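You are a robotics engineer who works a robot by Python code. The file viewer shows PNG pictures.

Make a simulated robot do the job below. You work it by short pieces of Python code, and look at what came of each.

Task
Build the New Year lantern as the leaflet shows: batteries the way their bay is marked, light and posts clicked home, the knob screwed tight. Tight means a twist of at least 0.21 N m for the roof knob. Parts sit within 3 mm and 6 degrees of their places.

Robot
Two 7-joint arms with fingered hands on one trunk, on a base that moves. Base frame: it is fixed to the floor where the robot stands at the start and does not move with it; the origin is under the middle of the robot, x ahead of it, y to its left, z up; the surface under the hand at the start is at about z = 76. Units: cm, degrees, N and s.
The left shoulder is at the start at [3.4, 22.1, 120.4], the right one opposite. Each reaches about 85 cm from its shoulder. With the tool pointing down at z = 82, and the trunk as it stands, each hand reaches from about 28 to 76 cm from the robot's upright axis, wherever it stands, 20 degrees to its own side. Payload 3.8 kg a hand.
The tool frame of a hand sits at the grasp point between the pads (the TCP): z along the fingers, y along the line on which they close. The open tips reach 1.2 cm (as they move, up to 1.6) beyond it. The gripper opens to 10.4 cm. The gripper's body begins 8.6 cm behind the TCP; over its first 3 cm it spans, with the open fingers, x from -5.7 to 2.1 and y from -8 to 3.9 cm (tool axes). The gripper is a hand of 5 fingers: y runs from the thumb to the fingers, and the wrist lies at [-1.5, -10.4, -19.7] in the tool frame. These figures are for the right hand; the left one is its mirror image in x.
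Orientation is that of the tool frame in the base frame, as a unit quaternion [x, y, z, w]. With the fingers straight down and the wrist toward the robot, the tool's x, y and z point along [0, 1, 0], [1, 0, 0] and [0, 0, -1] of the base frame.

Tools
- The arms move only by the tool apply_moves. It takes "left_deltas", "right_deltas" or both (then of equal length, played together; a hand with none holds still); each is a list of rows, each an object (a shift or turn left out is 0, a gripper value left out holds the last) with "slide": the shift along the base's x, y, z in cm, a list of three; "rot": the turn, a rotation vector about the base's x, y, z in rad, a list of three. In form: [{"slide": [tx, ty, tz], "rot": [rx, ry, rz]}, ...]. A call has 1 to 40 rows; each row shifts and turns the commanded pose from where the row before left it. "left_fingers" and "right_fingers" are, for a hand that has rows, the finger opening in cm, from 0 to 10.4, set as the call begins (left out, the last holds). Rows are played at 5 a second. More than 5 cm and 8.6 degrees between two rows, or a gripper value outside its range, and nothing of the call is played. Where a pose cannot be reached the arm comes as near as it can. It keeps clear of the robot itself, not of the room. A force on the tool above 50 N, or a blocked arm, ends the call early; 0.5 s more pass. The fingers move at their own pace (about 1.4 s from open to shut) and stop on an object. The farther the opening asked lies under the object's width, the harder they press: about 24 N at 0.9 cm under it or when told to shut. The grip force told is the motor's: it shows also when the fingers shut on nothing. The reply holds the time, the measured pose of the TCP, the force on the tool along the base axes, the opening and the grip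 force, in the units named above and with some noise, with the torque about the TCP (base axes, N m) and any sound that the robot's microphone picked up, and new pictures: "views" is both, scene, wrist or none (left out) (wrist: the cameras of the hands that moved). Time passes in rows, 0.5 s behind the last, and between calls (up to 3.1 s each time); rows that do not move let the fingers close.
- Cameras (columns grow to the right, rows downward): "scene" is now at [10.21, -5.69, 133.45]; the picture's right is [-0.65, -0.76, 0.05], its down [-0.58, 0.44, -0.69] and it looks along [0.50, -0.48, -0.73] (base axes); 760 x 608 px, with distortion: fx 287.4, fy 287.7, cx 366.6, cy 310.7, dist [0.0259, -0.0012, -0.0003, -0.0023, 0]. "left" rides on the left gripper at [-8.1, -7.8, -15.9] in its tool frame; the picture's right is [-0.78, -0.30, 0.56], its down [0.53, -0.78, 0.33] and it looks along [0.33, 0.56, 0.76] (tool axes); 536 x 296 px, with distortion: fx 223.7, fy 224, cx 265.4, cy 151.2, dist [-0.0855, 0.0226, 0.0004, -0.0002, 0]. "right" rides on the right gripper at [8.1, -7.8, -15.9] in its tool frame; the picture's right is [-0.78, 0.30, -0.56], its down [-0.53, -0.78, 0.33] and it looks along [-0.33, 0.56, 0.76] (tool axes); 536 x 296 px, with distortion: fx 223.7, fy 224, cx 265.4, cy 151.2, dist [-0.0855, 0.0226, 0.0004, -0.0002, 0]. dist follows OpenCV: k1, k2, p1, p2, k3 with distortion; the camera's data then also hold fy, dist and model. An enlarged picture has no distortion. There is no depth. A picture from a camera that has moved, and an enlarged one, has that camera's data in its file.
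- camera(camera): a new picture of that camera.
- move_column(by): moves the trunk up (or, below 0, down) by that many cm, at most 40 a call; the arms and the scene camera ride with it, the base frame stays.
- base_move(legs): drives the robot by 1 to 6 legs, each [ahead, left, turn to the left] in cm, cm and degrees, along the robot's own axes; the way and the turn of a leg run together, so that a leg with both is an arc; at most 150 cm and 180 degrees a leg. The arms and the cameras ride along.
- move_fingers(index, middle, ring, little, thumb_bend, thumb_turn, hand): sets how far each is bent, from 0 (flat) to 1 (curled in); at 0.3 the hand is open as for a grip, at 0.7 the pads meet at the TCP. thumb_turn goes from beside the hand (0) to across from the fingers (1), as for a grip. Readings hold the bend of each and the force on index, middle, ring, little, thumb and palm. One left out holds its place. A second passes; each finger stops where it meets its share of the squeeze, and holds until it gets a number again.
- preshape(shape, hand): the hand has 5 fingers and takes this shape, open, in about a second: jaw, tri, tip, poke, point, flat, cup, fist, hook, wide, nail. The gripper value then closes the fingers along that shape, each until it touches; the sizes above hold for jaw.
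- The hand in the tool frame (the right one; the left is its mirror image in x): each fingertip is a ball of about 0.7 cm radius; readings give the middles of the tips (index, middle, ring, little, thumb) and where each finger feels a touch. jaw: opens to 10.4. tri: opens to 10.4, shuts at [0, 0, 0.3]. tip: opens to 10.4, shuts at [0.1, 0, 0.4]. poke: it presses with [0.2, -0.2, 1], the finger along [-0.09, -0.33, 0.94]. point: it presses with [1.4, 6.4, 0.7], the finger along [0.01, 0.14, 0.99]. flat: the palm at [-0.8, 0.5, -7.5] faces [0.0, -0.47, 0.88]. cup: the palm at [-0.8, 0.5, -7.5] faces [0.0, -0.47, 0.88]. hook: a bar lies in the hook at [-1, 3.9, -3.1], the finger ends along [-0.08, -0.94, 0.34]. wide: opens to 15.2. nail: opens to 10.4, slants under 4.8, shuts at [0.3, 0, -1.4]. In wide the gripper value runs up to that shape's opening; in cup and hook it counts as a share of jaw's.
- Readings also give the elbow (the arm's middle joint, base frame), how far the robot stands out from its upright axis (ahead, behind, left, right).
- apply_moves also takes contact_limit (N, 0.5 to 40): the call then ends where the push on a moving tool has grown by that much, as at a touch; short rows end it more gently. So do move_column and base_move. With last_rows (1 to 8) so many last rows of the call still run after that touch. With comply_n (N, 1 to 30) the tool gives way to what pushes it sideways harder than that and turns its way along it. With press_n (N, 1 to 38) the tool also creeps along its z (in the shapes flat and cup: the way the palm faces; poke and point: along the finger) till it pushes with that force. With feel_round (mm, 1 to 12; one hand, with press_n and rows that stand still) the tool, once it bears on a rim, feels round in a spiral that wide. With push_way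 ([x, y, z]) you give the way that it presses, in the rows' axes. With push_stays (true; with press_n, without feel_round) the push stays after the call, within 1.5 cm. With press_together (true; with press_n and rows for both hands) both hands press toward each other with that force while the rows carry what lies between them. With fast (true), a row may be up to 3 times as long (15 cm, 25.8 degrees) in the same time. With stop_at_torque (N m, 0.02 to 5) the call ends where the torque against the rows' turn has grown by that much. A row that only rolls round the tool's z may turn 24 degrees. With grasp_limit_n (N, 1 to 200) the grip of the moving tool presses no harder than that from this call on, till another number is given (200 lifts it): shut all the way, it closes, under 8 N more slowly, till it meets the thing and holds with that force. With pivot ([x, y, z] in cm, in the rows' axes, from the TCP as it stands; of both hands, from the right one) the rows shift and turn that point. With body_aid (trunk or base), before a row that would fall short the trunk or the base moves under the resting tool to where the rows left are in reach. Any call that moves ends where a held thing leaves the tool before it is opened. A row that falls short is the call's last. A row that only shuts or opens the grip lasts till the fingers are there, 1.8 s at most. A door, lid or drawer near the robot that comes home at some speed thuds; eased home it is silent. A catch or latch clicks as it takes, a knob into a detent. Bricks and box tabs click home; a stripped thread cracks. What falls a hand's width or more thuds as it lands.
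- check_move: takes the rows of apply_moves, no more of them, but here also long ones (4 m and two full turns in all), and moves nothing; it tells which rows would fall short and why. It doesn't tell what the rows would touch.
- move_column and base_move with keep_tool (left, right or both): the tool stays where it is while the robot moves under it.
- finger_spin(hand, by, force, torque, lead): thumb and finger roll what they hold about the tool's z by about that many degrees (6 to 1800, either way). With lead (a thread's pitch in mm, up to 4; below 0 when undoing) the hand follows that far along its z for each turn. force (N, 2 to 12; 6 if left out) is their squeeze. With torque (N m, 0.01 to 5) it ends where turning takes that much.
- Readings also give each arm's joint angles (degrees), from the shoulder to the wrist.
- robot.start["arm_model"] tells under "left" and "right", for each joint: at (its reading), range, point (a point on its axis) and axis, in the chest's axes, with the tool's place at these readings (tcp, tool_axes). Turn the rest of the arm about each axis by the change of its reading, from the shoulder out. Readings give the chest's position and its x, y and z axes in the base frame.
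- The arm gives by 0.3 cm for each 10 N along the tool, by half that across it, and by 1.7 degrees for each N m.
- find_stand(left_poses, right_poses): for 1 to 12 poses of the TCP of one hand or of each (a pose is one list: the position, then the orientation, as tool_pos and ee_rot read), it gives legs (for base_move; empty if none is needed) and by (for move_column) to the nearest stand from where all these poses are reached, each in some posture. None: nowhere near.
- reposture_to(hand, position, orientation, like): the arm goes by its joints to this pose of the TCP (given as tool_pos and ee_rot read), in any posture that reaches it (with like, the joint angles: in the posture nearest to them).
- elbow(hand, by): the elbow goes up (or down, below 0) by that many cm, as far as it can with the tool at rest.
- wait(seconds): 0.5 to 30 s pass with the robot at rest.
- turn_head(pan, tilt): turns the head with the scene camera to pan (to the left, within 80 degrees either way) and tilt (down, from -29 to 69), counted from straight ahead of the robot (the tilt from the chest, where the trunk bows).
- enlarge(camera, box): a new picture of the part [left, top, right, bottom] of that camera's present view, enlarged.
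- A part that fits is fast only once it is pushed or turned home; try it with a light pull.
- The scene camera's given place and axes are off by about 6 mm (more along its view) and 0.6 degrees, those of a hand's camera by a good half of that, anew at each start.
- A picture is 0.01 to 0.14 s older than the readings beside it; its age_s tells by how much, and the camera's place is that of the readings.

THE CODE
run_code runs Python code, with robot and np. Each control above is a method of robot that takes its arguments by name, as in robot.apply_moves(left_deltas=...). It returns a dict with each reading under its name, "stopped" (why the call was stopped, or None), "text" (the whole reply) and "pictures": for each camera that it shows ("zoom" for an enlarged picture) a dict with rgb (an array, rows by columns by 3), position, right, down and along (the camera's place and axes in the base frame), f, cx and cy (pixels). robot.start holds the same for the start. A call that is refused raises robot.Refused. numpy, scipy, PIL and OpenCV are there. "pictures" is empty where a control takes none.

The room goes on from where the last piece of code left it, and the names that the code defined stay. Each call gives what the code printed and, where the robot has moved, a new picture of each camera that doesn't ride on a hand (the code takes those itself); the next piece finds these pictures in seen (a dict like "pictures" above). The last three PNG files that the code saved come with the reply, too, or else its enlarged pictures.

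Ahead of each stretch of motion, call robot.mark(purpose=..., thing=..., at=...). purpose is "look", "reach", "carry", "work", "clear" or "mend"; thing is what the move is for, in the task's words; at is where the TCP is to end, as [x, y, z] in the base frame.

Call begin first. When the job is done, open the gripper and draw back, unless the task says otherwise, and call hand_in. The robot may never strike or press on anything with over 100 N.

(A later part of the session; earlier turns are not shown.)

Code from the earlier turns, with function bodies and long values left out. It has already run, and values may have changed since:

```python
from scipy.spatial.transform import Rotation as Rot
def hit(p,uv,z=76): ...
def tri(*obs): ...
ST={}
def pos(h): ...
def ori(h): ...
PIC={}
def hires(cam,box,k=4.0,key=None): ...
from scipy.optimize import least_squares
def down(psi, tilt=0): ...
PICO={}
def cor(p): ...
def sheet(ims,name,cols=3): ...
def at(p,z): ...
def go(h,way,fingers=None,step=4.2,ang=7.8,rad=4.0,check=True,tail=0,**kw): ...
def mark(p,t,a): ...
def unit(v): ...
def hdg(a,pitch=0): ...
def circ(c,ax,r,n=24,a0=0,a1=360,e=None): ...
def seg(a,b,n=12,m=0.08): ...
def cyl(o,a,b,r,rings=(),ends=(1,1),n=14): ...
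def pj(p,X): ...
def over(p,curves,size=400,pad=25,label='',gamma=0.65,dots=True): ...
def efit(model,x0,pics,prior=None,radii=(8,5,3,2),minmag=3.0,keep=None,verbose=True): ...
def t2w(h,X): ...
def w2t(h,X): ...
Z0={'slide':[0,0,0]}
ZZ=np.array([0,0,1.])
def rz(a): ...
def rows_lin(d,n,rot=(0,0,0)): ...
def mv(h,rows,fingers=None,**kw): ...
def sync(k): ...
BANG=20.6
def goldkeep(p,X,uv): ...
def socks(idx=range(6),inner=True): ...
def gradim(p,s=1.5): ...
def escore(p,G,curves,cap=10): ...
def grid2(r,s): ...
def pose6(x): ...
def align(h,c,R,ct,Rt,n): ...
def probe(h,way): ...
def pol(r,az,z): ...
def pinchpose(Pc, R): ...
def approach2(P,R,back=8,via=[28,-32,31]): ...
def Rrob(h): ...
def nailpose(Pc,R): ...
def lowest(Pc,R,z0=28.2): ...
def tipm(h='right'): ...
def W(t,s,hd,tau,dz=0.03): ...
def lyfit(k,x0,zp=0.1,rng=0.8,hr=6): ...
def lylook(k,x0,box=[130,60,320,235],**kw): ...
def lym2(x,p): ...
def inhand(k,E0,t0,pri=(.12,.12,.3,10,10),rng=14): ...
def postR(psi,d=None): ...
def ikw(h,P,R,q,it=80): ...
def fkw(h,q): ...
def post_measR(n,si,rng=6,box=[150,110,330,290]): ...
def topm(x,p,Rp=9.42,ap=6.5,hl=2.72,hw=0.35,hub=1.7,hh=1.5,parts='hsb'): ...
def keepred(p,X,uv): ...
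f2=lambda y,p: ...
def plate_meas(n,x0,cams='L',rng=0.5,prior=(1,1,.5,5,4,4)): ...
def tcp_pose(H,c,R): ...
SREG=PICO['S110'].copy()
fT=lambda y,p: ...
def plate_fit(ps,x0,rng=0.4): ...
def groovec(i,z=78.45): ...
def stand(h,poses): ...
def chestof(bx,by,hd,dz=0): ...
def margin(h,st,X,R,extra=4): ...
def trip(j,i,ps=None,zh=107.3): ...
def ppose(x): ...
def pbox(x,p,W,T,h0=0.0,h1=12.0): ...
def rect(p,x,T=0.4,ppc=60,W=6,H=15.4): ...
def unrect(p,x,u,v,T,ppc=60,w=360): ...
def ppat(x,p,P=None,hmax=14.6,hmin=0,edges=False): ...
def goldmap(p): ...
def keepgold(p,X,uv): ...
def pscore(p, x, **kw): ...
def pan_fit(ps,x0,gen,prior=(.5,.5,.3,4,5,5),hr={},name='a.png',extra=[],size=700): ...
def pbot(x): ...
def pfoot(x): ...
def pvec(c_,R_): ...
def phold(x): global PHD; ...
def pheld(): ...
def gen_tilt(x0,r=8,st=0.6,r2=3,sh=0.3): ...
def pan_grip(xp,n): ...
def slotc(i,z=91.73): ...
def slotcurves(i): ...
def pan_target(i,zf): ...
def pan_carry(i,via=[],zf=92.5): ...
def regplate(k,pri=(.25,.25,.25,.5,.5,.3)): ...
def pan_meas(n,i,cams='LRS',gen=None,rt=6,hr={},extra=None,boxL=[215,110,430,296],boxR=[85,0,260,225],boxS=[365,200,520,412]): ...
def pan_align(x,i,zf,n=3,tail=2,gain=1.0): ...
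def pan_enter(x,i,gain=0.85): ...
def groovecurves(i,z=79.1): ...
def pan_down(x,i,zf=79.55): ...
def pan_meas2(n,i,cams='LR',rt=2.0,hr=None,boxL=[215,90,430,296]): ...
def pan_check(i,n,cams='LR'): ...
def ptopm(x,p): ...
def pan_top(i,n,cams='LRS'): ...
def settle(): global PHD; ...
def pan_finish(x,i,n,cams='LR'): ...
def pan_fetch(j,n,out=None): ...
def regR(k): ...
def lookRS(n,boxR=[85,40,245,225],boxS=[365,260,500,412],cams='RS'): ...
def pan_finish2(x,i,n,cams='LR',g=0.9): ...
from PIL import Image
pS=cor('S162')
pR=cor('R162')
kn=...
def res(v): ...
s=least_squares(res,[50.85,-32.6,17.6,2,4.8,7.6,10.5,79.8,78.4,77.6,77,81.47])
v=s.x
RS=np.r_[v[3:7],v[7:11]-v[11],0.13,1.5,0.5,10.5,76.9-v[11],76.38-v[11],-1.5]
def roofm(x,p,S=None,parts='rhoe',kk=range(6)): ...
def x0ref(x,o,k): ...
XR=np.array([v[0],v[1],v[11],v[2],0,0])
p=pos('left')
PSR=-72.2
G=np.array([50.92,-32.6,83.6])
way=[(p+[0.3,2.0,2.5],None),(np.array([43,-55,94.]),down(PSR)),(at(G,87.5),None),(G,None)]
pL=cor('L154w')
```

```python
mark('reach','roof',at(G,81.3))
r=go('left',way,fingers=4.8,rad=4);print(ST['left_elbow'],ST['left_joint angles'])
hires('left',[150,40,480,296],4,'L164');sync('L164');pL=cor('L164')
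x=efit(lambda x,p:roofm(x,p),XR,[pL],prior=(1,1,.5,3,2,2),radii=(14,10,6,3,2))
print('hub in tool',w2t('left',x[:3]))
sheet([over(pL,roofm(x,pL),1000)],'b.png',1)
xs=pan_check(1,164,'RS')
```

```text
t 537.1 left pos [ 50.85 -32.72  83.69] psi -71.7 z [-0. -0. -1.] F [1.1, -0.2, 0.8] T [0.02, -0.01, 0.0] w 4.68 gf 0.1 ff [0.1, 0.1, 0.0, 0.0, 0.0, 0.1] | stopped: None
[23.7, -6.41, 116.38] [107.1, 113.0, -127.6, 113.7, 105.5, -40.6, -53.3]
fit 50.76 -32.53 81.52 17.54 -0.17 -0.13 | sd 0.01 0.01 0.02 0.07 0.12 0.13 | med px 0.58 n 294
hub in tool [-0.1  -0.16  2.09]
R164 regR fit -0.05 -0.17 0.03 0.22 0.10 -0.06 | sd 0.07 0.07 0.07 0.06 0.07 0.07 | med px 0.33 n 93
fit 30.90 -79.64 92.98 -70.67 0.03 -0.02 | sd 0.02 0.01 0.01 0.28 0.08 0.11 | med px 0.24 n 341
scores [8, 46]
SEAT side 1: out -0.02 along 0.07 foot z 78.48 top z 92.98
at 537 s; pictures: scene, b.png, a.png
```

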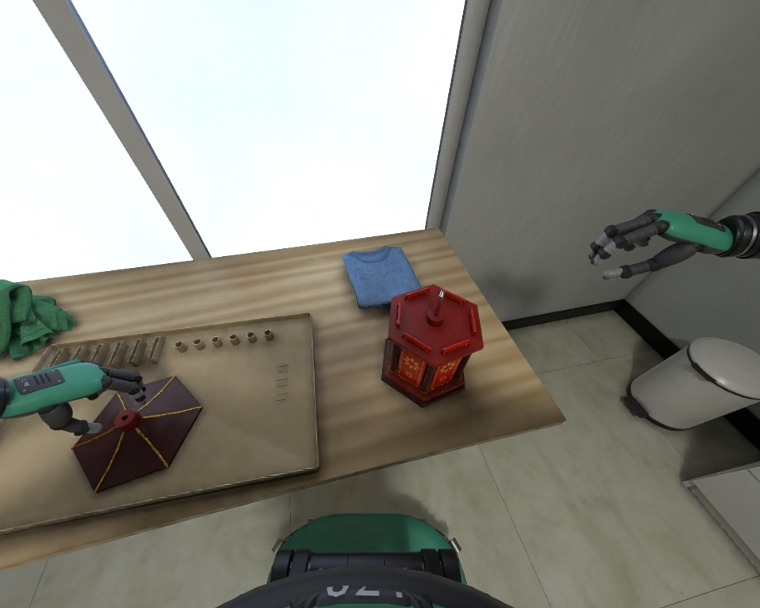

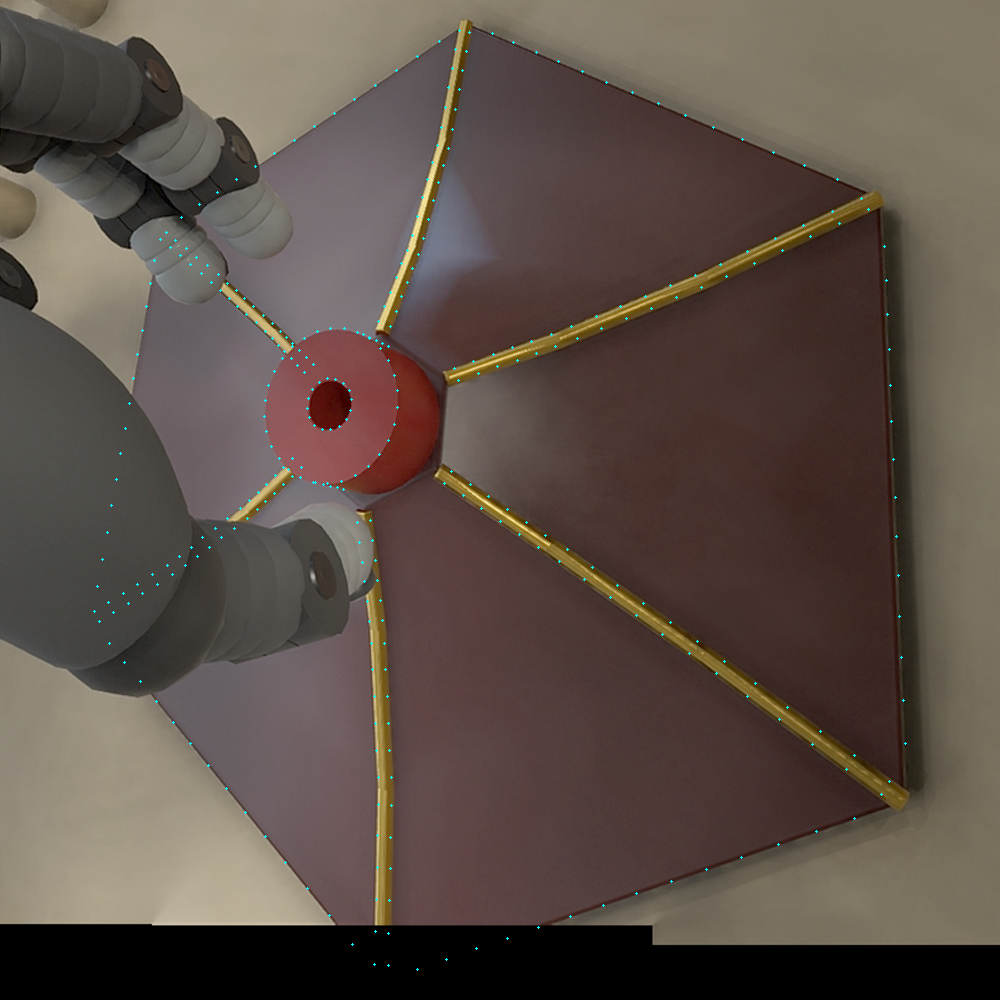

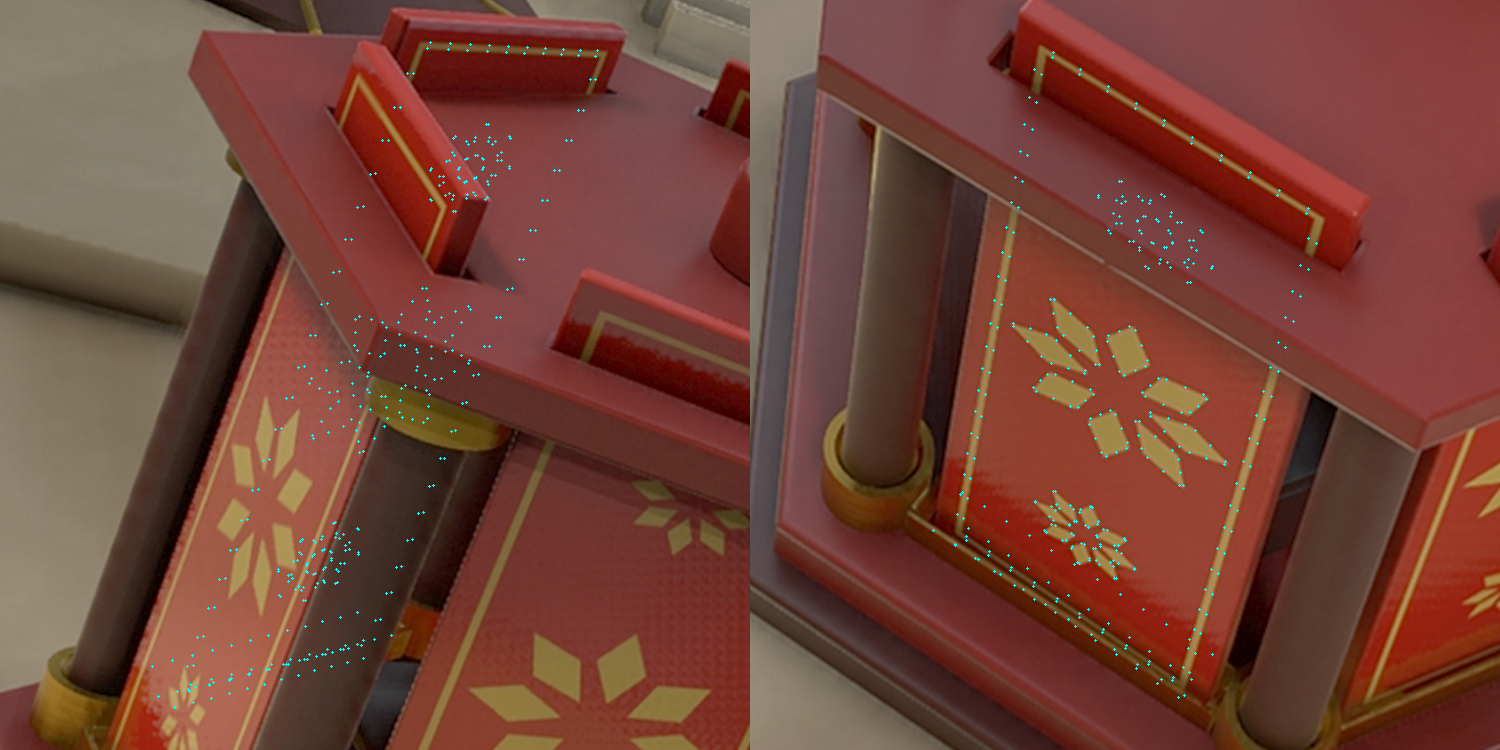

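```python
xL=x.copy()
def mod(v,p):
    S=v[12:];return roofm(v[:6] if p['cam']=='left' else v[6:12],p,S)
v0=np.r_[xL,XR,RS]
pri=np.r_[.3,.3,.1,1,.3,.3, .3,.3,.1,1,.3,.3, [.05,.15,.15,.1],[.1]*4,.03,.05,.05,.1,.1,.1,.01]
v=efit(mod,v0,[pL,pS],prior=pri,radii=(4,3,2));RS=v[12:].copy();xL=v[:6].copy()
print(np.round(RS,2),'hub in tool',w2t('left',xL[:3]))
sheet([over(pL,roofm(xL,pL),800),over(pS,roofm(v[6:12],pS),800)],'a.png',2)
hires('scene',[380,270,500,412],6,'S165');PICO['S165']=SREG.copy()
hires('right',[85,40,245,225],6,'R165');regR('R165')
def studm(v,p):
    o=p['position'];c=np.array([v[0],v[1],0.]);t=np.array([v[6],v[7],1.])
    P=lambda z:c+[0,0,99.3]+t*(z-99.3)
    return cyl(o,P(93.6),P(v[3]),v[4],ends=(0,0),n=20)+cyl(o,P(v[3]+.15),P(v[2]),v[5],ends=(0,0),n=8)+[circ(P(v[2]),ZZ,v[5]*.9,14,0,335)]
ps=[cor('S165'),cor('R165')]
sv=efit(studm,[33.3,-85.73,99.35,98.2,.39,.29,0,0],ps,prior=(.3,.3,.3,.01,.05,.05,.01,.01),radii=(4,3,2))
sheet([over(p,studm(sv,p),700) for p in ps],'b.png',2)
```

```text
fit 50.76 -32.52 81.51 17.50 -0.15 -0.03 50.94 -32.58 81.42 17.66 -0.08 -0.02 1.85 4.06 7.07 10.48 -1.80 -2.91 -3.89 -4.47 0.15 1.49 0.48 10.49 -4.49 -5.00 -1.50 | sd 0.02 0.01 0.04 0.06 0.12 0.12 0.07 0.04 0.09 0.06 0.09 0.11 0.05 0.11 0.12 0.10 0.04 0.05 0.04 0.03 0.00 0.01 0.01 0.02 0.03 0.04 0.01 | med px 0.25 n 641
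[ 1.85  4.06  7.07 10.48 -1.8  -2.91 -3.89 -4.47  0.15  1.49  0.48 10.49 -4.49 -5.   -1.5 ] hub in tool [-0.09 -0.17  2.1 ]
R165 regR fit -0.05 -0.17 0.03 0.22 0.10 -0.06 | sd 0.07 0.07 0.07 0.06 0.07 0.07 | med px 0.34 n 93
fit 33.29 -85.71 99.30 98.20 0.40 0.30 -0.00 0.00 | sd 0.01 0.02 0.02 0.01 0.01 0.01 0.00 0.00 | med px 0.26 n 140
at 537 s; pictures: a.png, b.png
```

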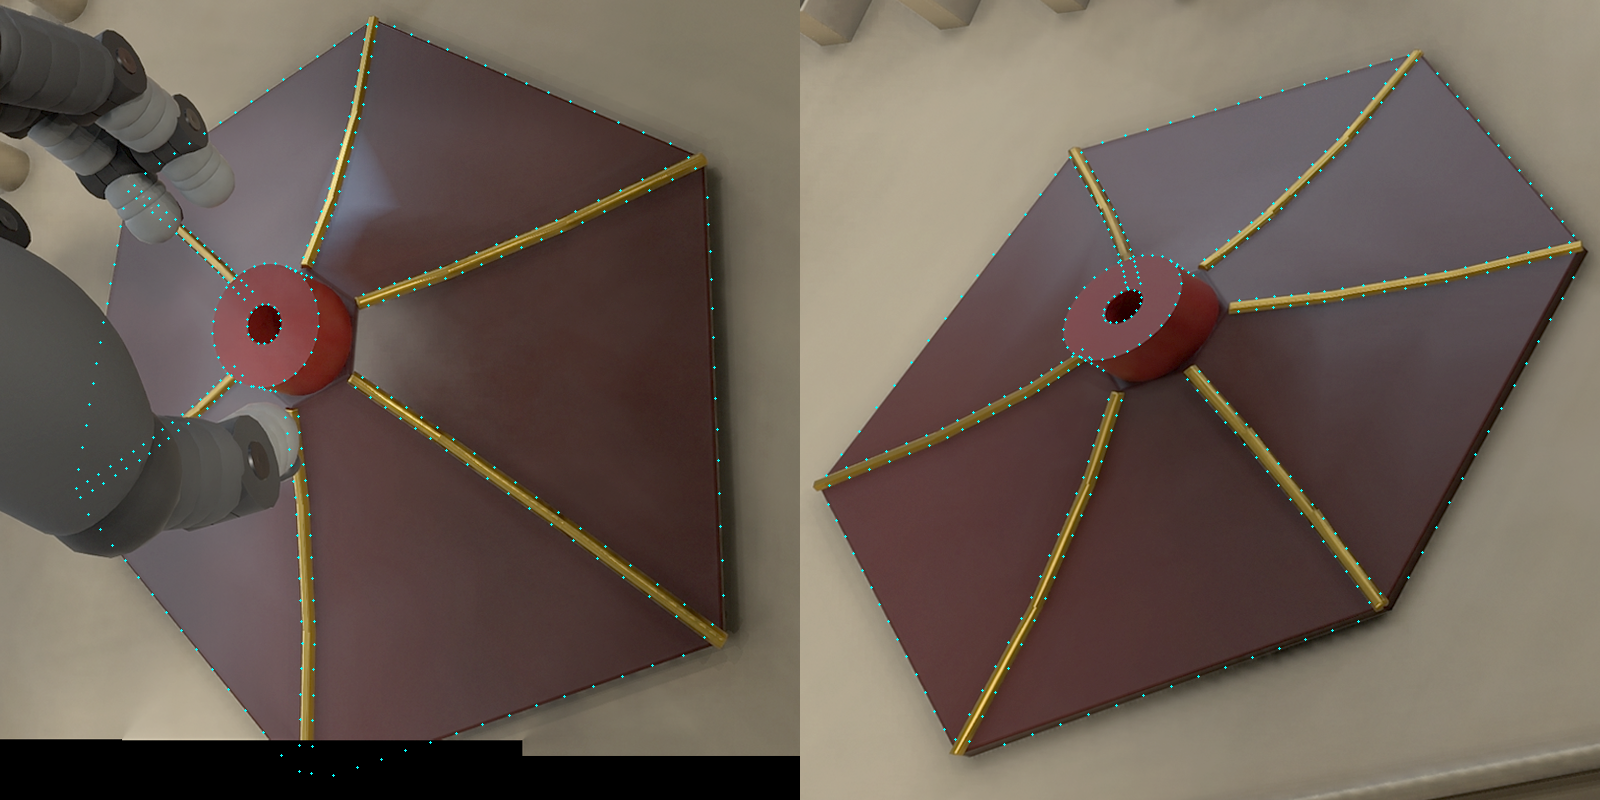

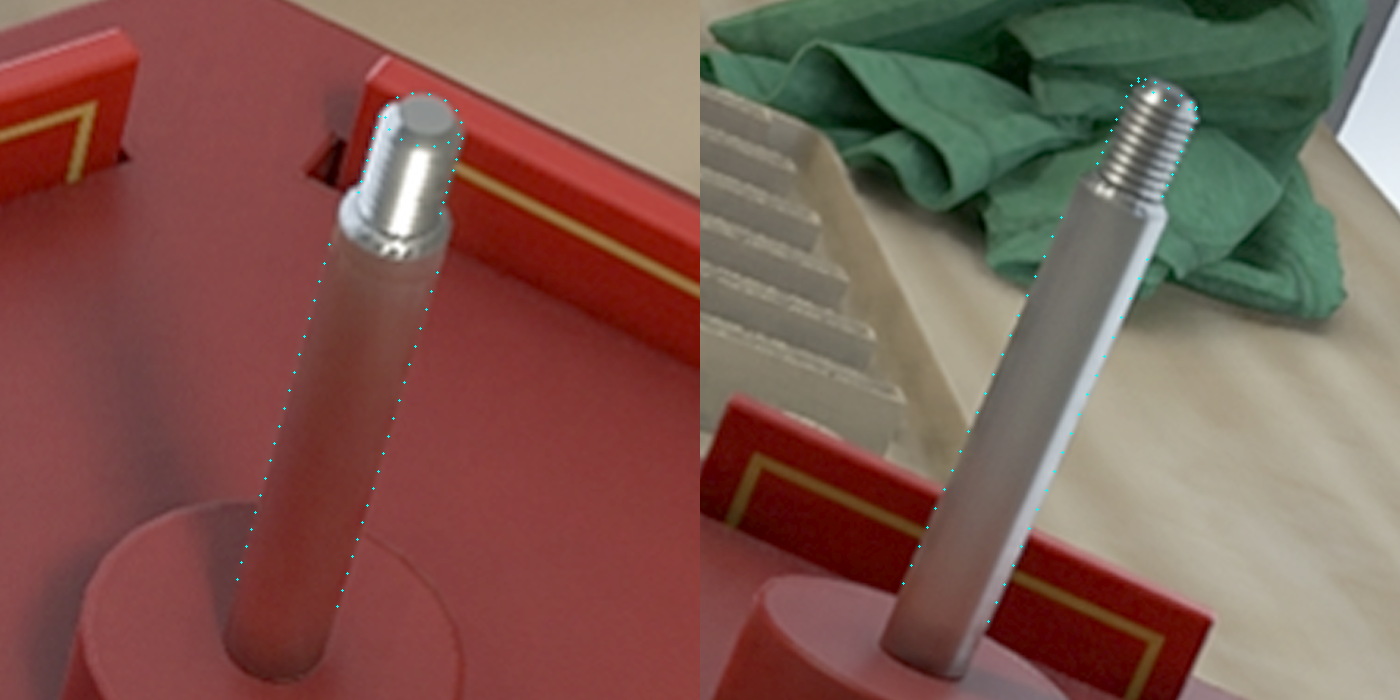

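```python
STUD=np.array([33.29,-85.71,99.33])
t=w2t('left',xL[:3]);d=ori('left').apply([t[0],t[1]+0.03,t[2]+0.25])
r=mv('left',rows_lin(d*[.8,.8,.35],1)+rows_lin(d*[.2,.2,.65],3),contact_limit=2.5)
if r['stopped']: raise SystemExit
r=mv('left',[Z0]*4,fingers=1.9,grasp_limit_n=16);print(ST['left_touch'],ST['left_fingertips'])
hires('left',[150,40,480,296],4,'L166');sync('L166');pL=cor('L166')
x=efit(lambda x,p:roofm(x,p),xL,[pL],prior=(1,1,.5,3,2,2),radii=(14,10,6,3,2))
def rhold(x):
    global RHD
    c_,R_=pose6(x);RHD=(w2t('left',c_),ori('left').inv()*R_);print('hub in tool',RHD[0],'axis',RHD[1].apply(ZZ))
rhold(x)
sheet([over(pL,roofm(x,pL),900)],'b.png',1)
```

```text
t 538.4 left pos [ 50.78 -32.53  81.2 ] psi -71.7 z [ 0.  0. -1.] F [0.1, -0.5, -0.9] T [-0.01, -0.03, 0.0] w 4.68 gf 0.0 ff [0.0, 0.0, 0.0, 0.0, 0.0, 0.0] | stopped: None
t 539.9 left pos [ 50.76 -32.51  81.17] psi -71.7 z [ 0.  0. -1.] F [0.7, 0.7, 0.4] T [-0.03, 0.0, 0.0] w 2.45 gf 15.7 ff [5.7, 7.3, 0.0, 0.0, 12.4, 0.0] | stopped: None
[[-0.61, 1.4, 0.27], [0.84, 1.42, 0.27], None, None, [0.16, -1.29, 0.14]] [[-0.88, 1.79, 0.35], [0.9, 1.82, 0.32], [2.53, -0.67, -6.31], [3.53, -0.71, -6.88], [-0.09, -1.85, 0.14]]
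fit 51.01 -32.49 81.61 17.56 -0.10 0.08 | sd 0.01 0.01 0.01 0.06 0.10 0.10 | med px 0.24 n 285
hub in tool [ 0.04  0.07 -0.34] axis [ 0. -0. -1.]
at 540 s; pictures: scene, b.png
```

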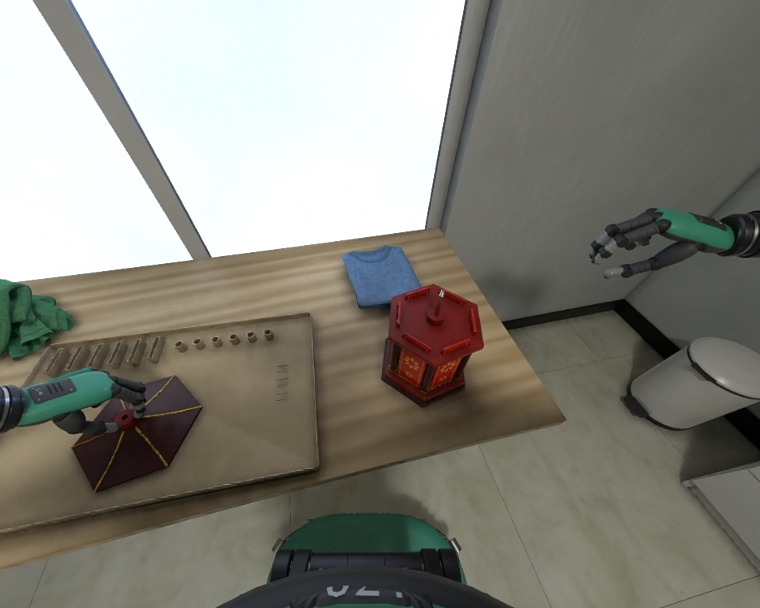

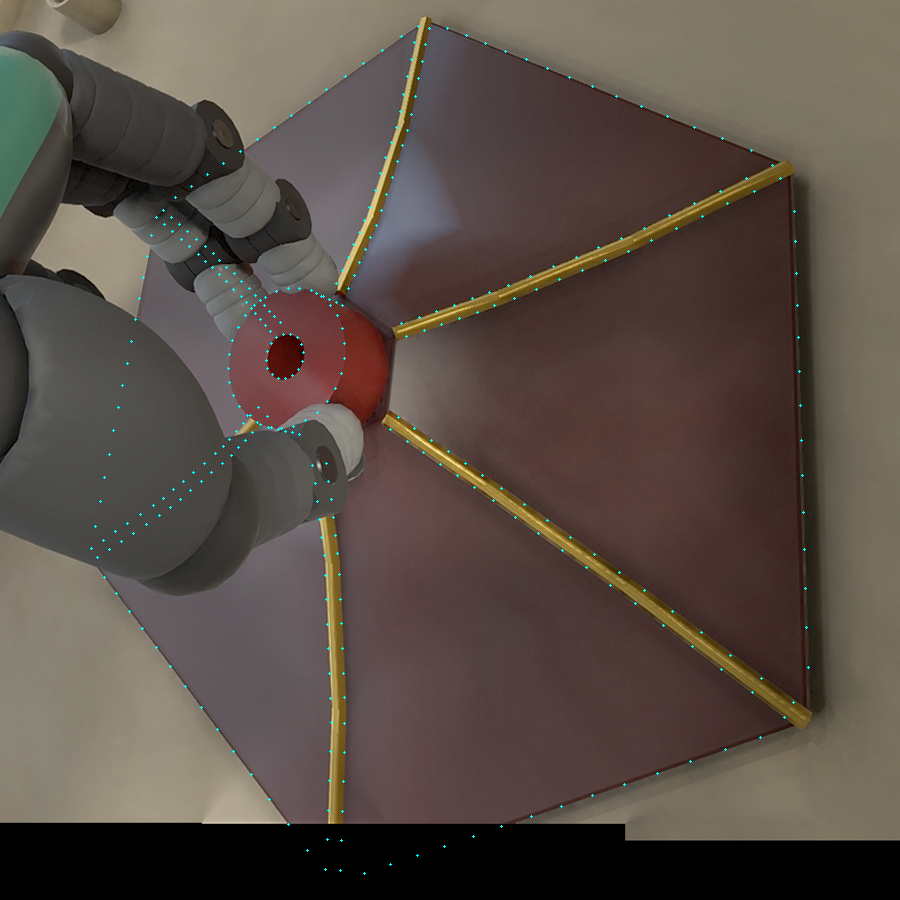

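```python
YT=BANG-60
Pt,Rt=tcp_pose(RHD,at(STUD,105.0),rz(YT));p=pos('left')
way=[(p+[0,0,6],None),(np.array([45,-58,106.3]),down(-102)),(at(Pt,106.3),Rt),(Pt,None)]
mark('carry','roof',at(Pt,98))
r=go('left',way,step=3.3,ang=6.5,rad=4,tail=1);print(ST['left_touch'],ST['left_joint angles'])
def rheld():
    c_=t2w('left',RHD[0]);R_=ori('left')*RHD[1];xa=R_.apply([1,0,0]);yw=np.degrees(np.arctan2(xa[1],xa[0]));rv=np.degrees((rz(yw).inv()*R_).as_rotvec());return np.r_[c_,yw,rv[:2]]
def roof_meas(n,cams='RS'):
    hires('left',[150,40,480,296],4,'L%s'%n);sync('L%s'%n);pL=cor('L%s'%n)
    x0=rheld();print('L',end=' ');xl=efit(lambda x,p:roofm(x,p),x0,[pL],prior=(1,1,.5,3,3,3),radii=(14,10,6,3,2));rhold(xl)
    ps=lookRS(n,[75,0,260,225],[370,225,530,412],cams)
    Gs=[gradim(p) for p in ps]
    x=max([xl+np.r_[g,dz,0,0,0] for g in grid2(0.4,0.1) for dz in(-.2,-.1,0,.1,.2)],key=lambda y:sum(escore(p,G,roofm(y,p,parts='re')) for p,G in zip(ps,Gs)))
    x=efit(lambda x,p:roofm(x,p,parts='re'),x,ps,prior=(1,1,.5,3,2,2),radii=(5,3,2))
    sheet([over(pL,roofm(xl,pL),560)]+[over(p,roofm(x,p),620) for p in ps],'a.png',3)
    for y in(xl,x):
        c_,R_=pose6(y);b=c_+R_.apply([0,0,-5.0]);print('bottom-stud',np.round(b-STUD,2),'top-stud',np.round(c_-STUD,2),'yaw %.2f tilt'%(y[3]-YT),np.round(y[4:],2))
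    return x,xl
if not r['stopped']: x,xl=roof_meas(167)
```

```text
t 545.2 left pos [ 33.21 -85.8  104.72] psi -128.9 z [-0. -0. -1.] F [-0.2, -0.2, -2.4] T [0.0, -0.01, -0.03] w 2.43 gf 15.0 ff [4.5, 6.1, 0.0, 0.0, 10.3, 0.0] | stopped: None
[[-0.54, 1.37, 0.26], [0.8, 1.3, 0.3], None, None, [-0.05, -1.23, 0.18]] [103.2, 14.9, -93.5, 81.5, 118.9, -58.5, -36.4]
L fit 33.24 -85.82 104.95 -37.80 0.30 -0.34 | sd 0.01 0.01 0.01 0.06 0.11 0.11 | med px 0.40 n 283
hub in tool [ 0.07  0.06 -0.29] axis [-0.01  0.01 -1.  ]
R167 regR fit -0.05 -0.16 0.03 0.28 0.11 -0.01 | sd 0.07 0.07 0.07 0.06 0.07 0.07 | med px 0.38 n 93
fit 33.26 -85.92 104.86 -37.74 0.33 -0.44 | sd 0.01 0.01 0.01 0.05 0.05 0.05 | med px 0.51 n 515
bottom-stud [-0.01 -0.1   0.62] top-stud [-0.05 -0.11  5.62] yaw 1.60 tilt [ 0.3  -0.34]
bottom-stud [ 0.02 -0.22  0.53] top-stud [-0.03 -0.21  5.53] yaw 1.66 tilt [ 0.33 -0.44]
at 545 s; pictures: scene, a.png
```

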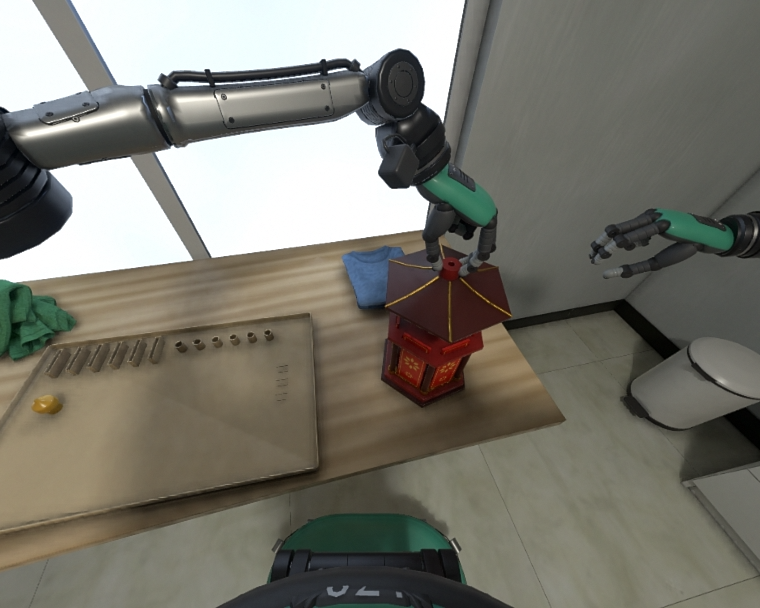

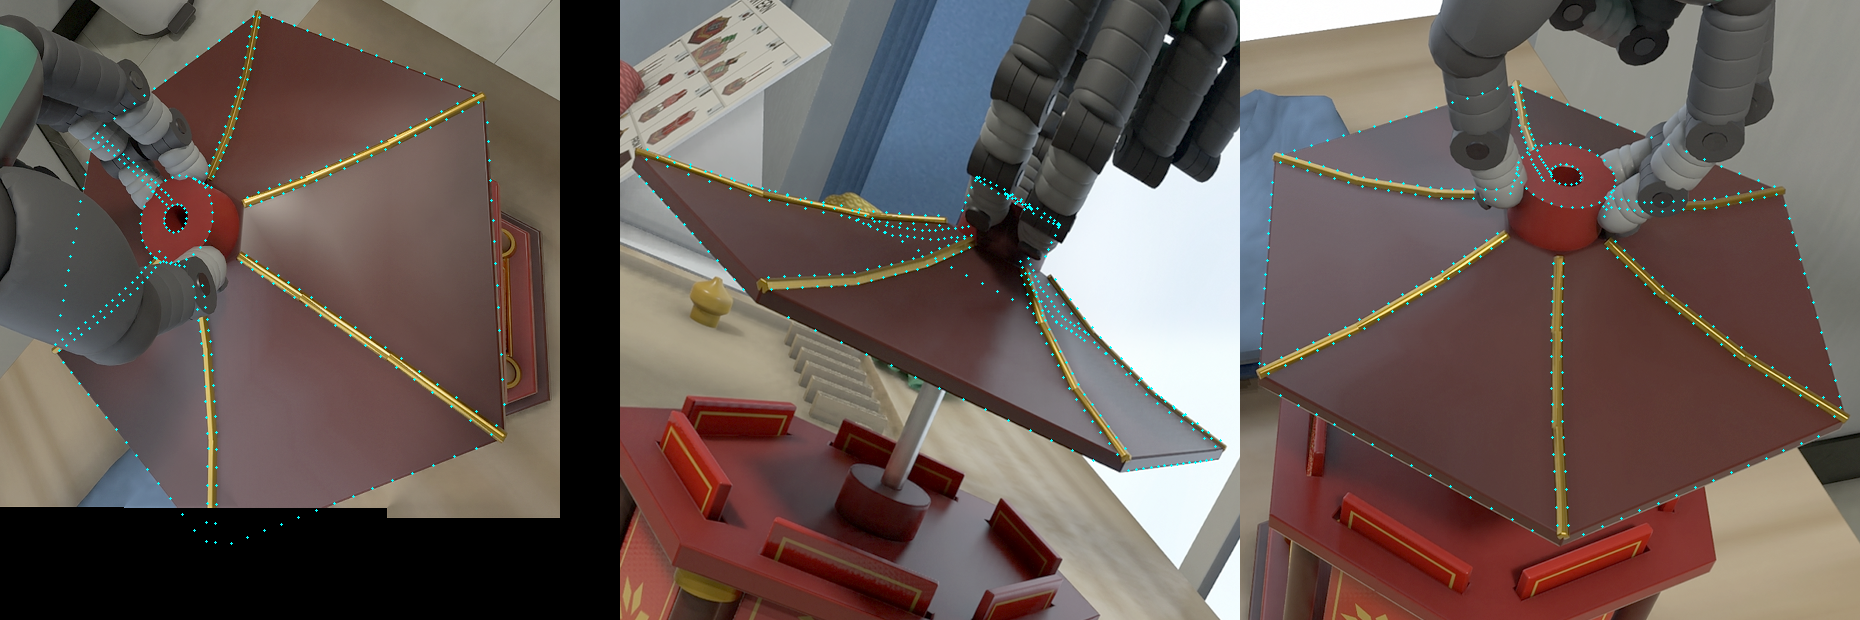

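```python
def regS(k):
    PICO[k]=np.zeros(6);p=cor(k);o=p['position'];curves=socks(inner=False)
    def mod(x,p_):
        R=Rot.from_rotvec(np.radians(x[:3])).inv();return [o+R.apply(c-o-x[3:]) for c in curves]
    print(k,end=' regS ');PICO[k]=efit(mod,SREG,[p],prior=(.08,.08,.08,.08,.08,.05),radii=(3,2),keep=goldkeep)
print(np.round(SREG,2));regS('S167')
ps=[cor('R167'),cor('S167')]
def roofv(x,p):
    if p['cam']!='right': return roofm(x,p,parts='reho')
    c_,R_=pose6(x);d=unit(at(p['position']-c_,0))
    kk=[k for k in range(6) if R_.apply(hdg(60*k))@d>-0.3];ke=[k for k in range(6) if R_.apply(hdg(60*k+30))@d>0.1]
    return roofm(x,p,parts='r',kk=kk)+roofm(x,p,parts='e',kk=ke)
x=efit(roofv,x,ps,prior=(1,1,.5,3,2,2),radii=(4,3,2))
c_,R_=pose6(x);print(c_+R_.apply([0,0,-5.0])-STUD)
sheet([over(p,roofv(x,p)+socks(inner=False),900) for p in ps],'a.png',2)
```

```text
[ 0.06  0.05  0.06  0.14 -0.07 -0.05]
S167 regS fit 0.07 0.05 0.06 0.15 -0.06 -0.05 | sd 0.06 0.06 0.07 0.06 0.06 0.05 | med px 0.33 n 55
fit 33.27 -85.91 104.85 -37.77 0.29 -0.41 | sd 0.01 0.01 0.01 0.05 0.06 0.05 | med px 0.47 n 507
[ 0.02 -0.21  0.52]
at 545 s; pictures: a.png
```

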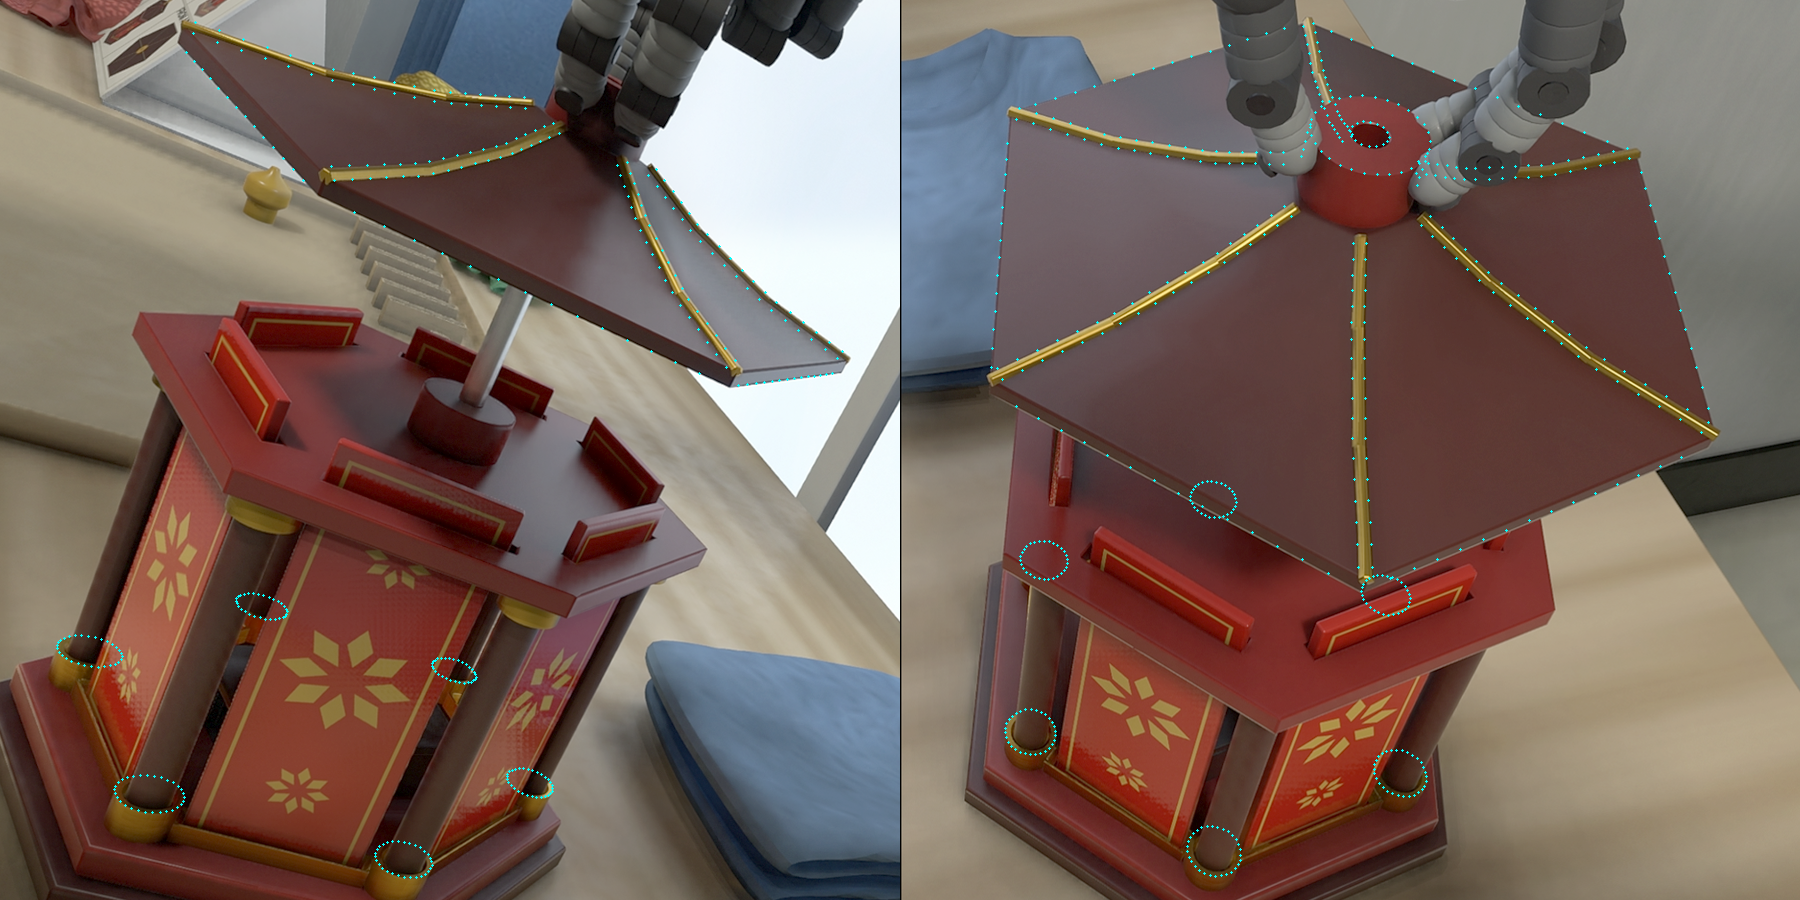

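```python
c_,R_=pose6(x)
rows=align('left',c_,R_,at(STUD,104.62),rz(YT),3)+rows_lin([0,0,-0.6],4)+rows_lin([0,0,-0.45],2)
r=mv('left',rows,contact_limit=2.5)
def roof_meas(n,cams='RS'):
    hires('left',[150,40,480,296],4,'L%s'%n);sync('L%s'%n);pL=cor('L%s'%n)
    x0=rheld();print('L',end=' ');xl=efit(lambda x,p:roofm(x,p),x0,[pL],prior=(1,1,.5,3,3,3),radii=(14,10,6,3,2));rhold(xl)
    ps=lookRS(n,[75,0,260,225],[370,225,530,412],cams)
    Gs=[gradim(p) for p in ps]
    x=max([xl+np.r_[g,dz,0,0,0] for g in grid2(0.4,0.1) for dz in(-.2,-.1,0,.1,.2)],key=lambda y:sum(escore(p,G,roofv(y,p)) for p,G in zip(ps,Gs)))
    x=efit(roofv,x,ps,prior=(1,1,.5,3,2,2),radii=(5,3,2))
    sheet([over(pL,roofm(xl,pL),560)]+[over(p,roofv(x,p),620) for p in ps],'a.png',3)
    for y in(xl,x):
        c_,R_=pose6(y);b=c_+R_.apply([0,0,-5.0]);print('bottom-stud',np.round(b-STUD,2),'top-stud',np.round(c_-STUD,2),'yaw %.2f tilt'%(y[3]-YT),np.round(y[4:],2))
    return x,xl
x,xl=roof_meas(168)
```

```text
t 547.3 left pos [ 33.28 -85.54 103.38] psi -130.5 z [-0.  0. -1.] F [0.0, -0.3, -1.9] T [-0.05, -0.01, -0.04] w 2.08 gf 6.4 ff [1.8, 4.1, 0.1, 0.0, 4.9, 0.0] | stopped: None
L fit 33.35 -85.40 103.48 -41.40 -0.51 -0.31 | sd 0.01 0.01 0.01 0.06 0.11 0.11 | med px 0.27 n 278
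hub in tool [ 0.1  -0.01 -0.17] axis [-0.01 -0.01 -1.  ]
R168 regR fit -0.05 -0.16 0.02 0.27 0.11 -0.01 | sd 0.07 0.07 0.07 0.06 0.06 0.07 | med px 0.26 n 92
fit 33.37 -85.60 103.39 -41.38 -0.35 -1.01 | sd 0.01 0.01 0.01 0.05 0.06 0.05 | med px 0.45 n 513
bottom-stud [ 0.05  0.26 -0.85] top-stud [0.06 0.31 4.15] yaw -2.00 tilt [-0.51 -0.31]
bottom-stud [ 0.12  0.03 -0.94] top-stud [0.08 0.11 4.06] yaw -1.98 tilt [-0.35 -1.01]
at 547 s; pictures: scene, a.png
```

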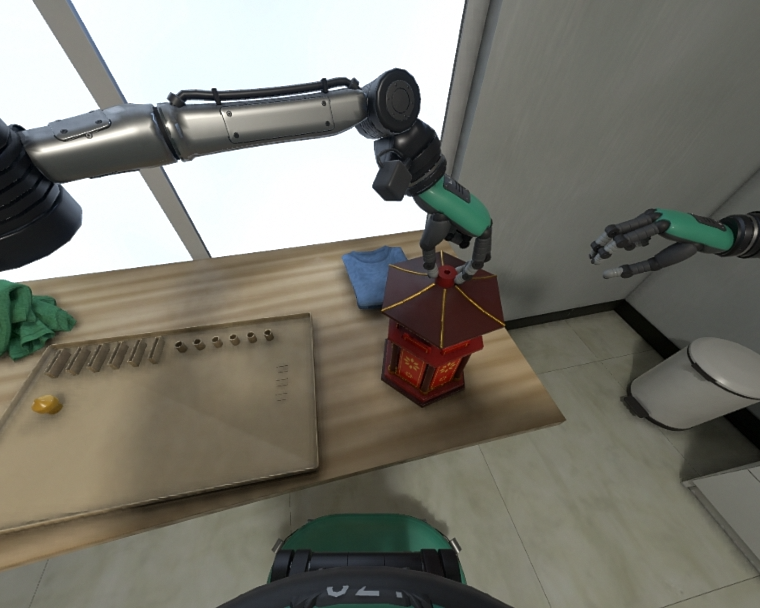

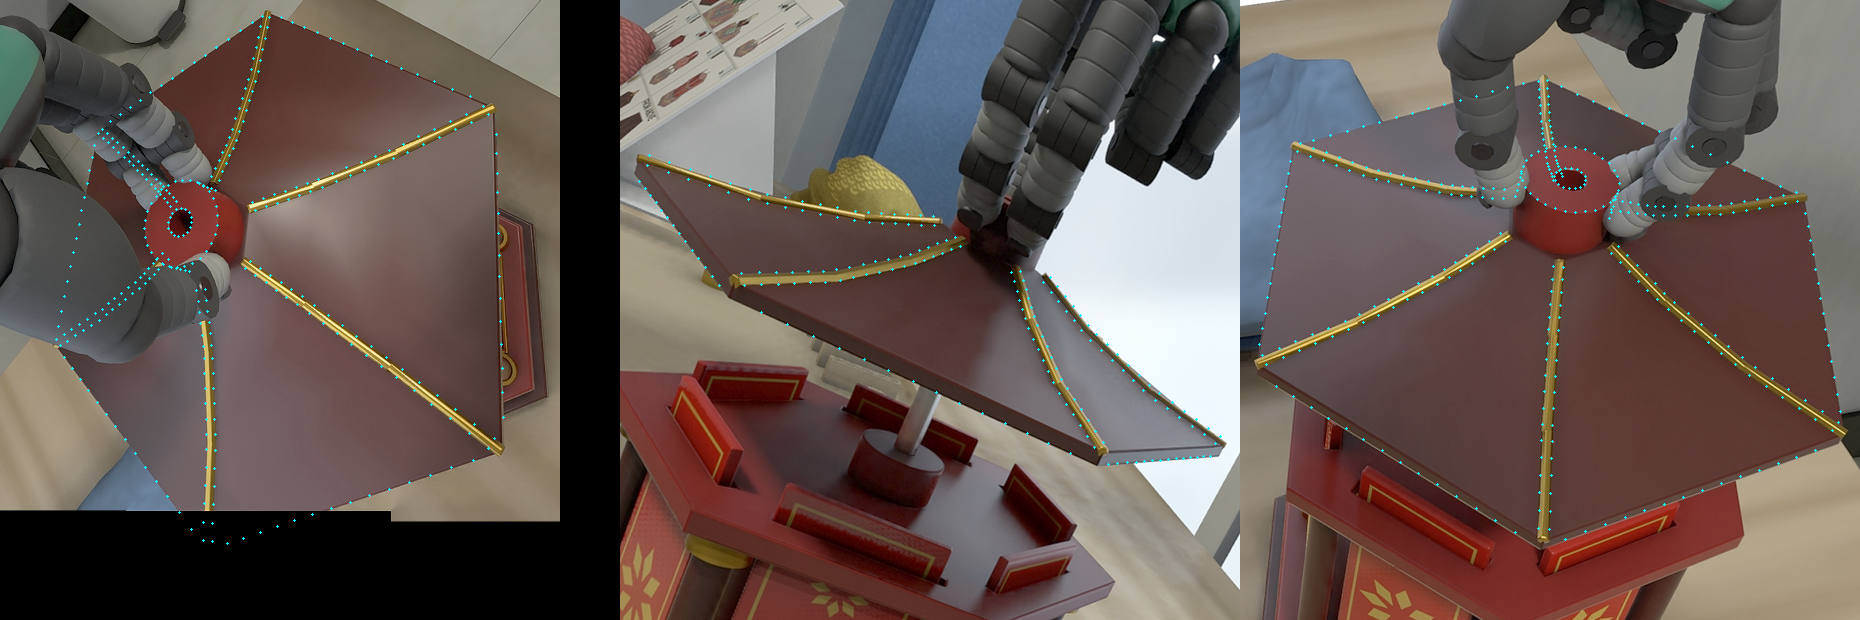

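```python
c_,R_=pose6(x)
rows=align('left',c_,R_,at(STUD,103.35),rz(YT),3)+rows_lin([0,0,-0.5],3)+rows_lin([0,0,-3.7],4)
r=mv('left',rows,fingers=1.4,contact_limit=3);print(ST['left_touch'],ST['left_fingertips'])
x,xl=roof_meas(169)
```

```text
t 550.4 left pos [ 33.05 -85.65  99.02] psi -128.4 z [-0.02  0.02 -1.  ] F [1.0, 0.4, -1.7] T [0.04, -0.01, 0.03] w 2.0 gf 16.0 ff [5.6, 8.9, 0.0, 0.1, 13.9, 0.0] | stopped: None
[[-0.62, 1.15, 0.44], [0.79, 1.27, 0.39], None, None, [0.1, -1.4, 0.27]] [[-0.93, 1.59, 0.36], [0.89, 1.67, 0.37], [2.41, -0.46, -6.56], [3.76, -0.61, -7.0], [-0.05, -1.85, 0.32]]
L fit 33.16 -85.69 99.18 -40.22 0.01 0.81 | sd 0.01 0.01 0.01 0.06 0.11 0.11 | med px 0.35 n 279
hub in tool [ 0.14 -0.01 -0.21] axis [-0.01 -0.   -1.  ]
R169 regR fit -0.05 -0.17 0.02 0.27 0.10 -0.01 | sd 0.07 0.07 0.07 0.06 0.07 0.07 | med px 0.26 n 92
fit 33.28 -85.80 99.17 -40.16 0.16 0.79 | sd 0.01 0.01 0.01 0.05 0.08 0.06 | med px 0.50 n 514
bottom-stud [-0.18  0.06 -5.15] top-stud [-0.13  0.02 -0.15] yaw -0.82 tilt [0.01 0.81]
bottom-stud [-0.06 -0.03 -5.16] top-stud [-0.01 -0.09 -0.16] yaw -0.76 tilt [0.16 0.79]
at 550 s; pictures: scene, a.png
```

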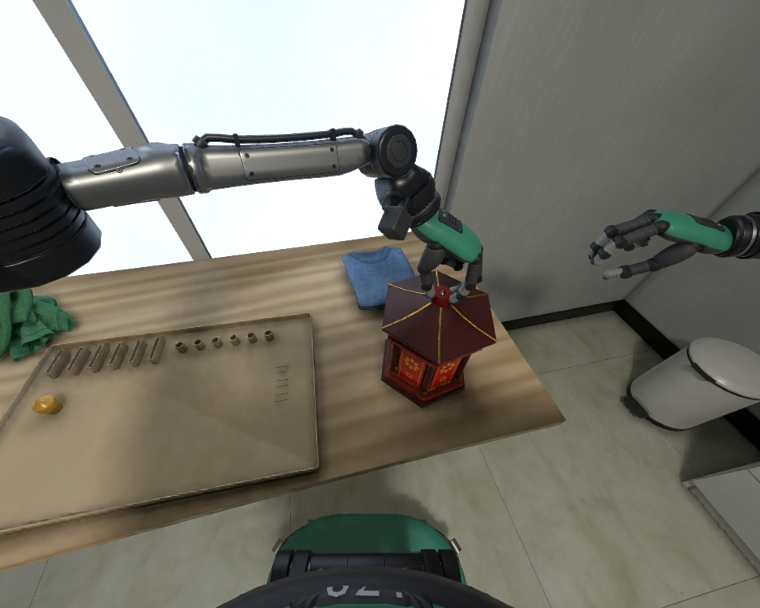

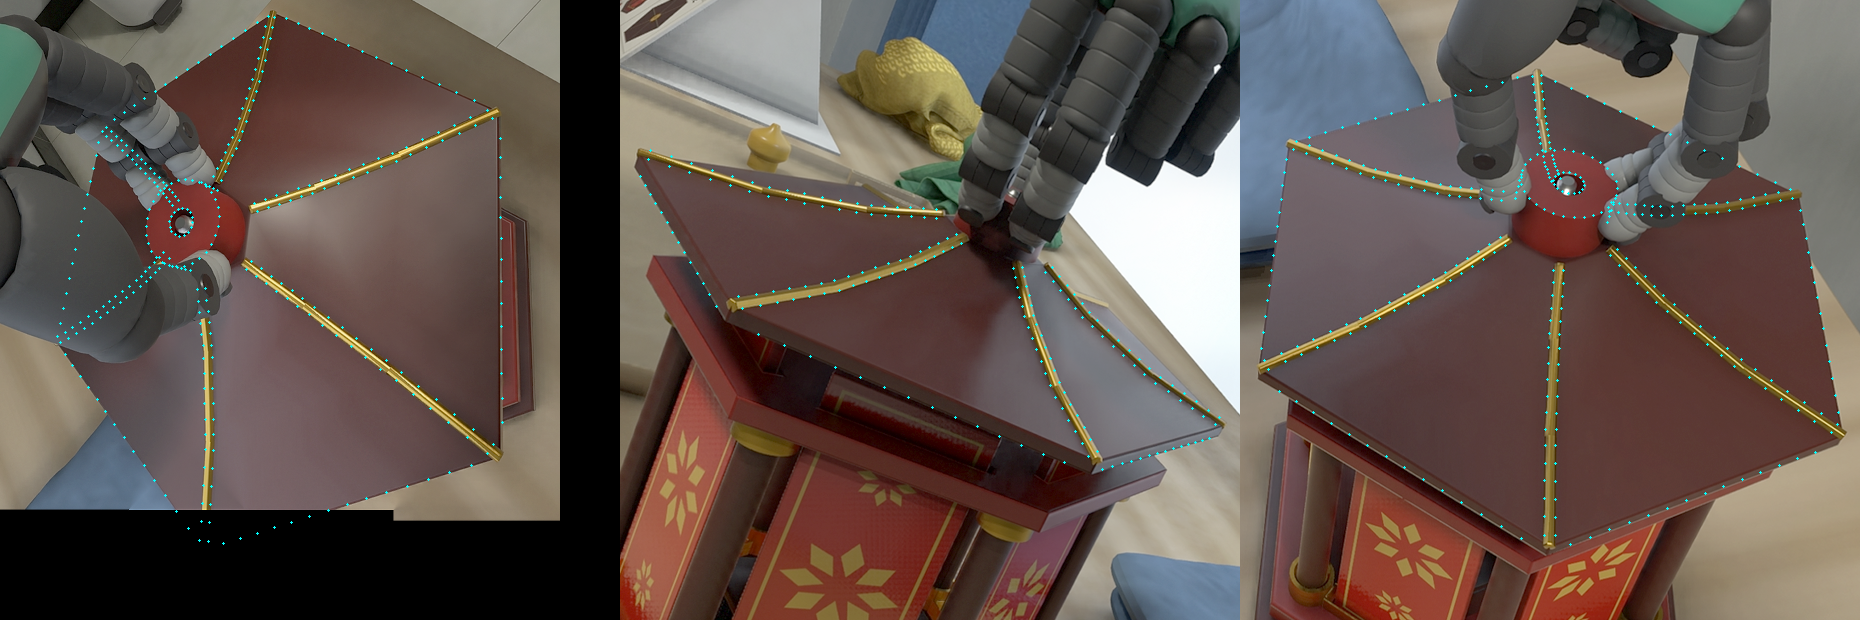

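```python
print(pos('left'))
c_,R_=pose6(x)
rows=align('left',c_,R_,at(STUD,98.7),rz(YT+0.6),3)+rows_lin([0,0,-0.75],6)
r=mv('left',rows,contact_limit=4);print(ST['left_touch'])
x,xl=roof_meas(170)
```

```text
[ 33.04 -85.61  98.98]
t 553.0 left pos [ 33.02 -85.67  98.19] psi -127.1 z [-0.01  0.01 -1.  ] F [0.1, 0.5, -1.3] T [0.0, 0.02, -0.02] w 2.0 gf 15.8 ff [6.0, 9.4, 0.0, 0.1, 15.0, 0.1] | stopped: stopped in row 9 (left hand): the force on the tool changed by as much as was asked; the commanded pose now lies on the row's line, as far along as the tool got
   > stopped in row 9 (left hand): the force on the tool changed by as much as was asked; the commanded pose now lies on the row's line, as far along as the tool got
[[-0.56, 1.18, 0.39], [0.74, 1.28, 0.39], None, None, [0.1, -1.42, 0.25]]
L fit 33.19 -85.59 98.39 -38.86 0.13 -0.02 | sd 0.01 0.01 0.02 0.07 0.13 0.12 | med px 0.54 n 280
hub in tool [ 0.17  0.02 -0.14] axis [-0.01 -0.   -1.  ]
R170 regR fit -0.04 -0.16 0.02 0.27 0.10 -0.01 | sd 0.07 0.07 0.07 0.06 0.07 0.07 | med px 0.32 n 91
fit 33.22 -85.69 98.35 -38.87 0.30 0.20 | sd 0.01 0.01 0.01 0.06 0.08 0.07 | med px 0.50 n 518
bottom-stud [-0.09  0.13 -5.94] top-stud [-0.1   0.12 -0.94] yaw 0.54 tilt [ 0.13 -0.02]
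bottom-stud [-0.06  0.05 -5.98] top-stud [-0.07  0.02 -0.98] yaw 0.53 tilt [0.3 0.2]
at 553 s; pictures: scene, a.png
```

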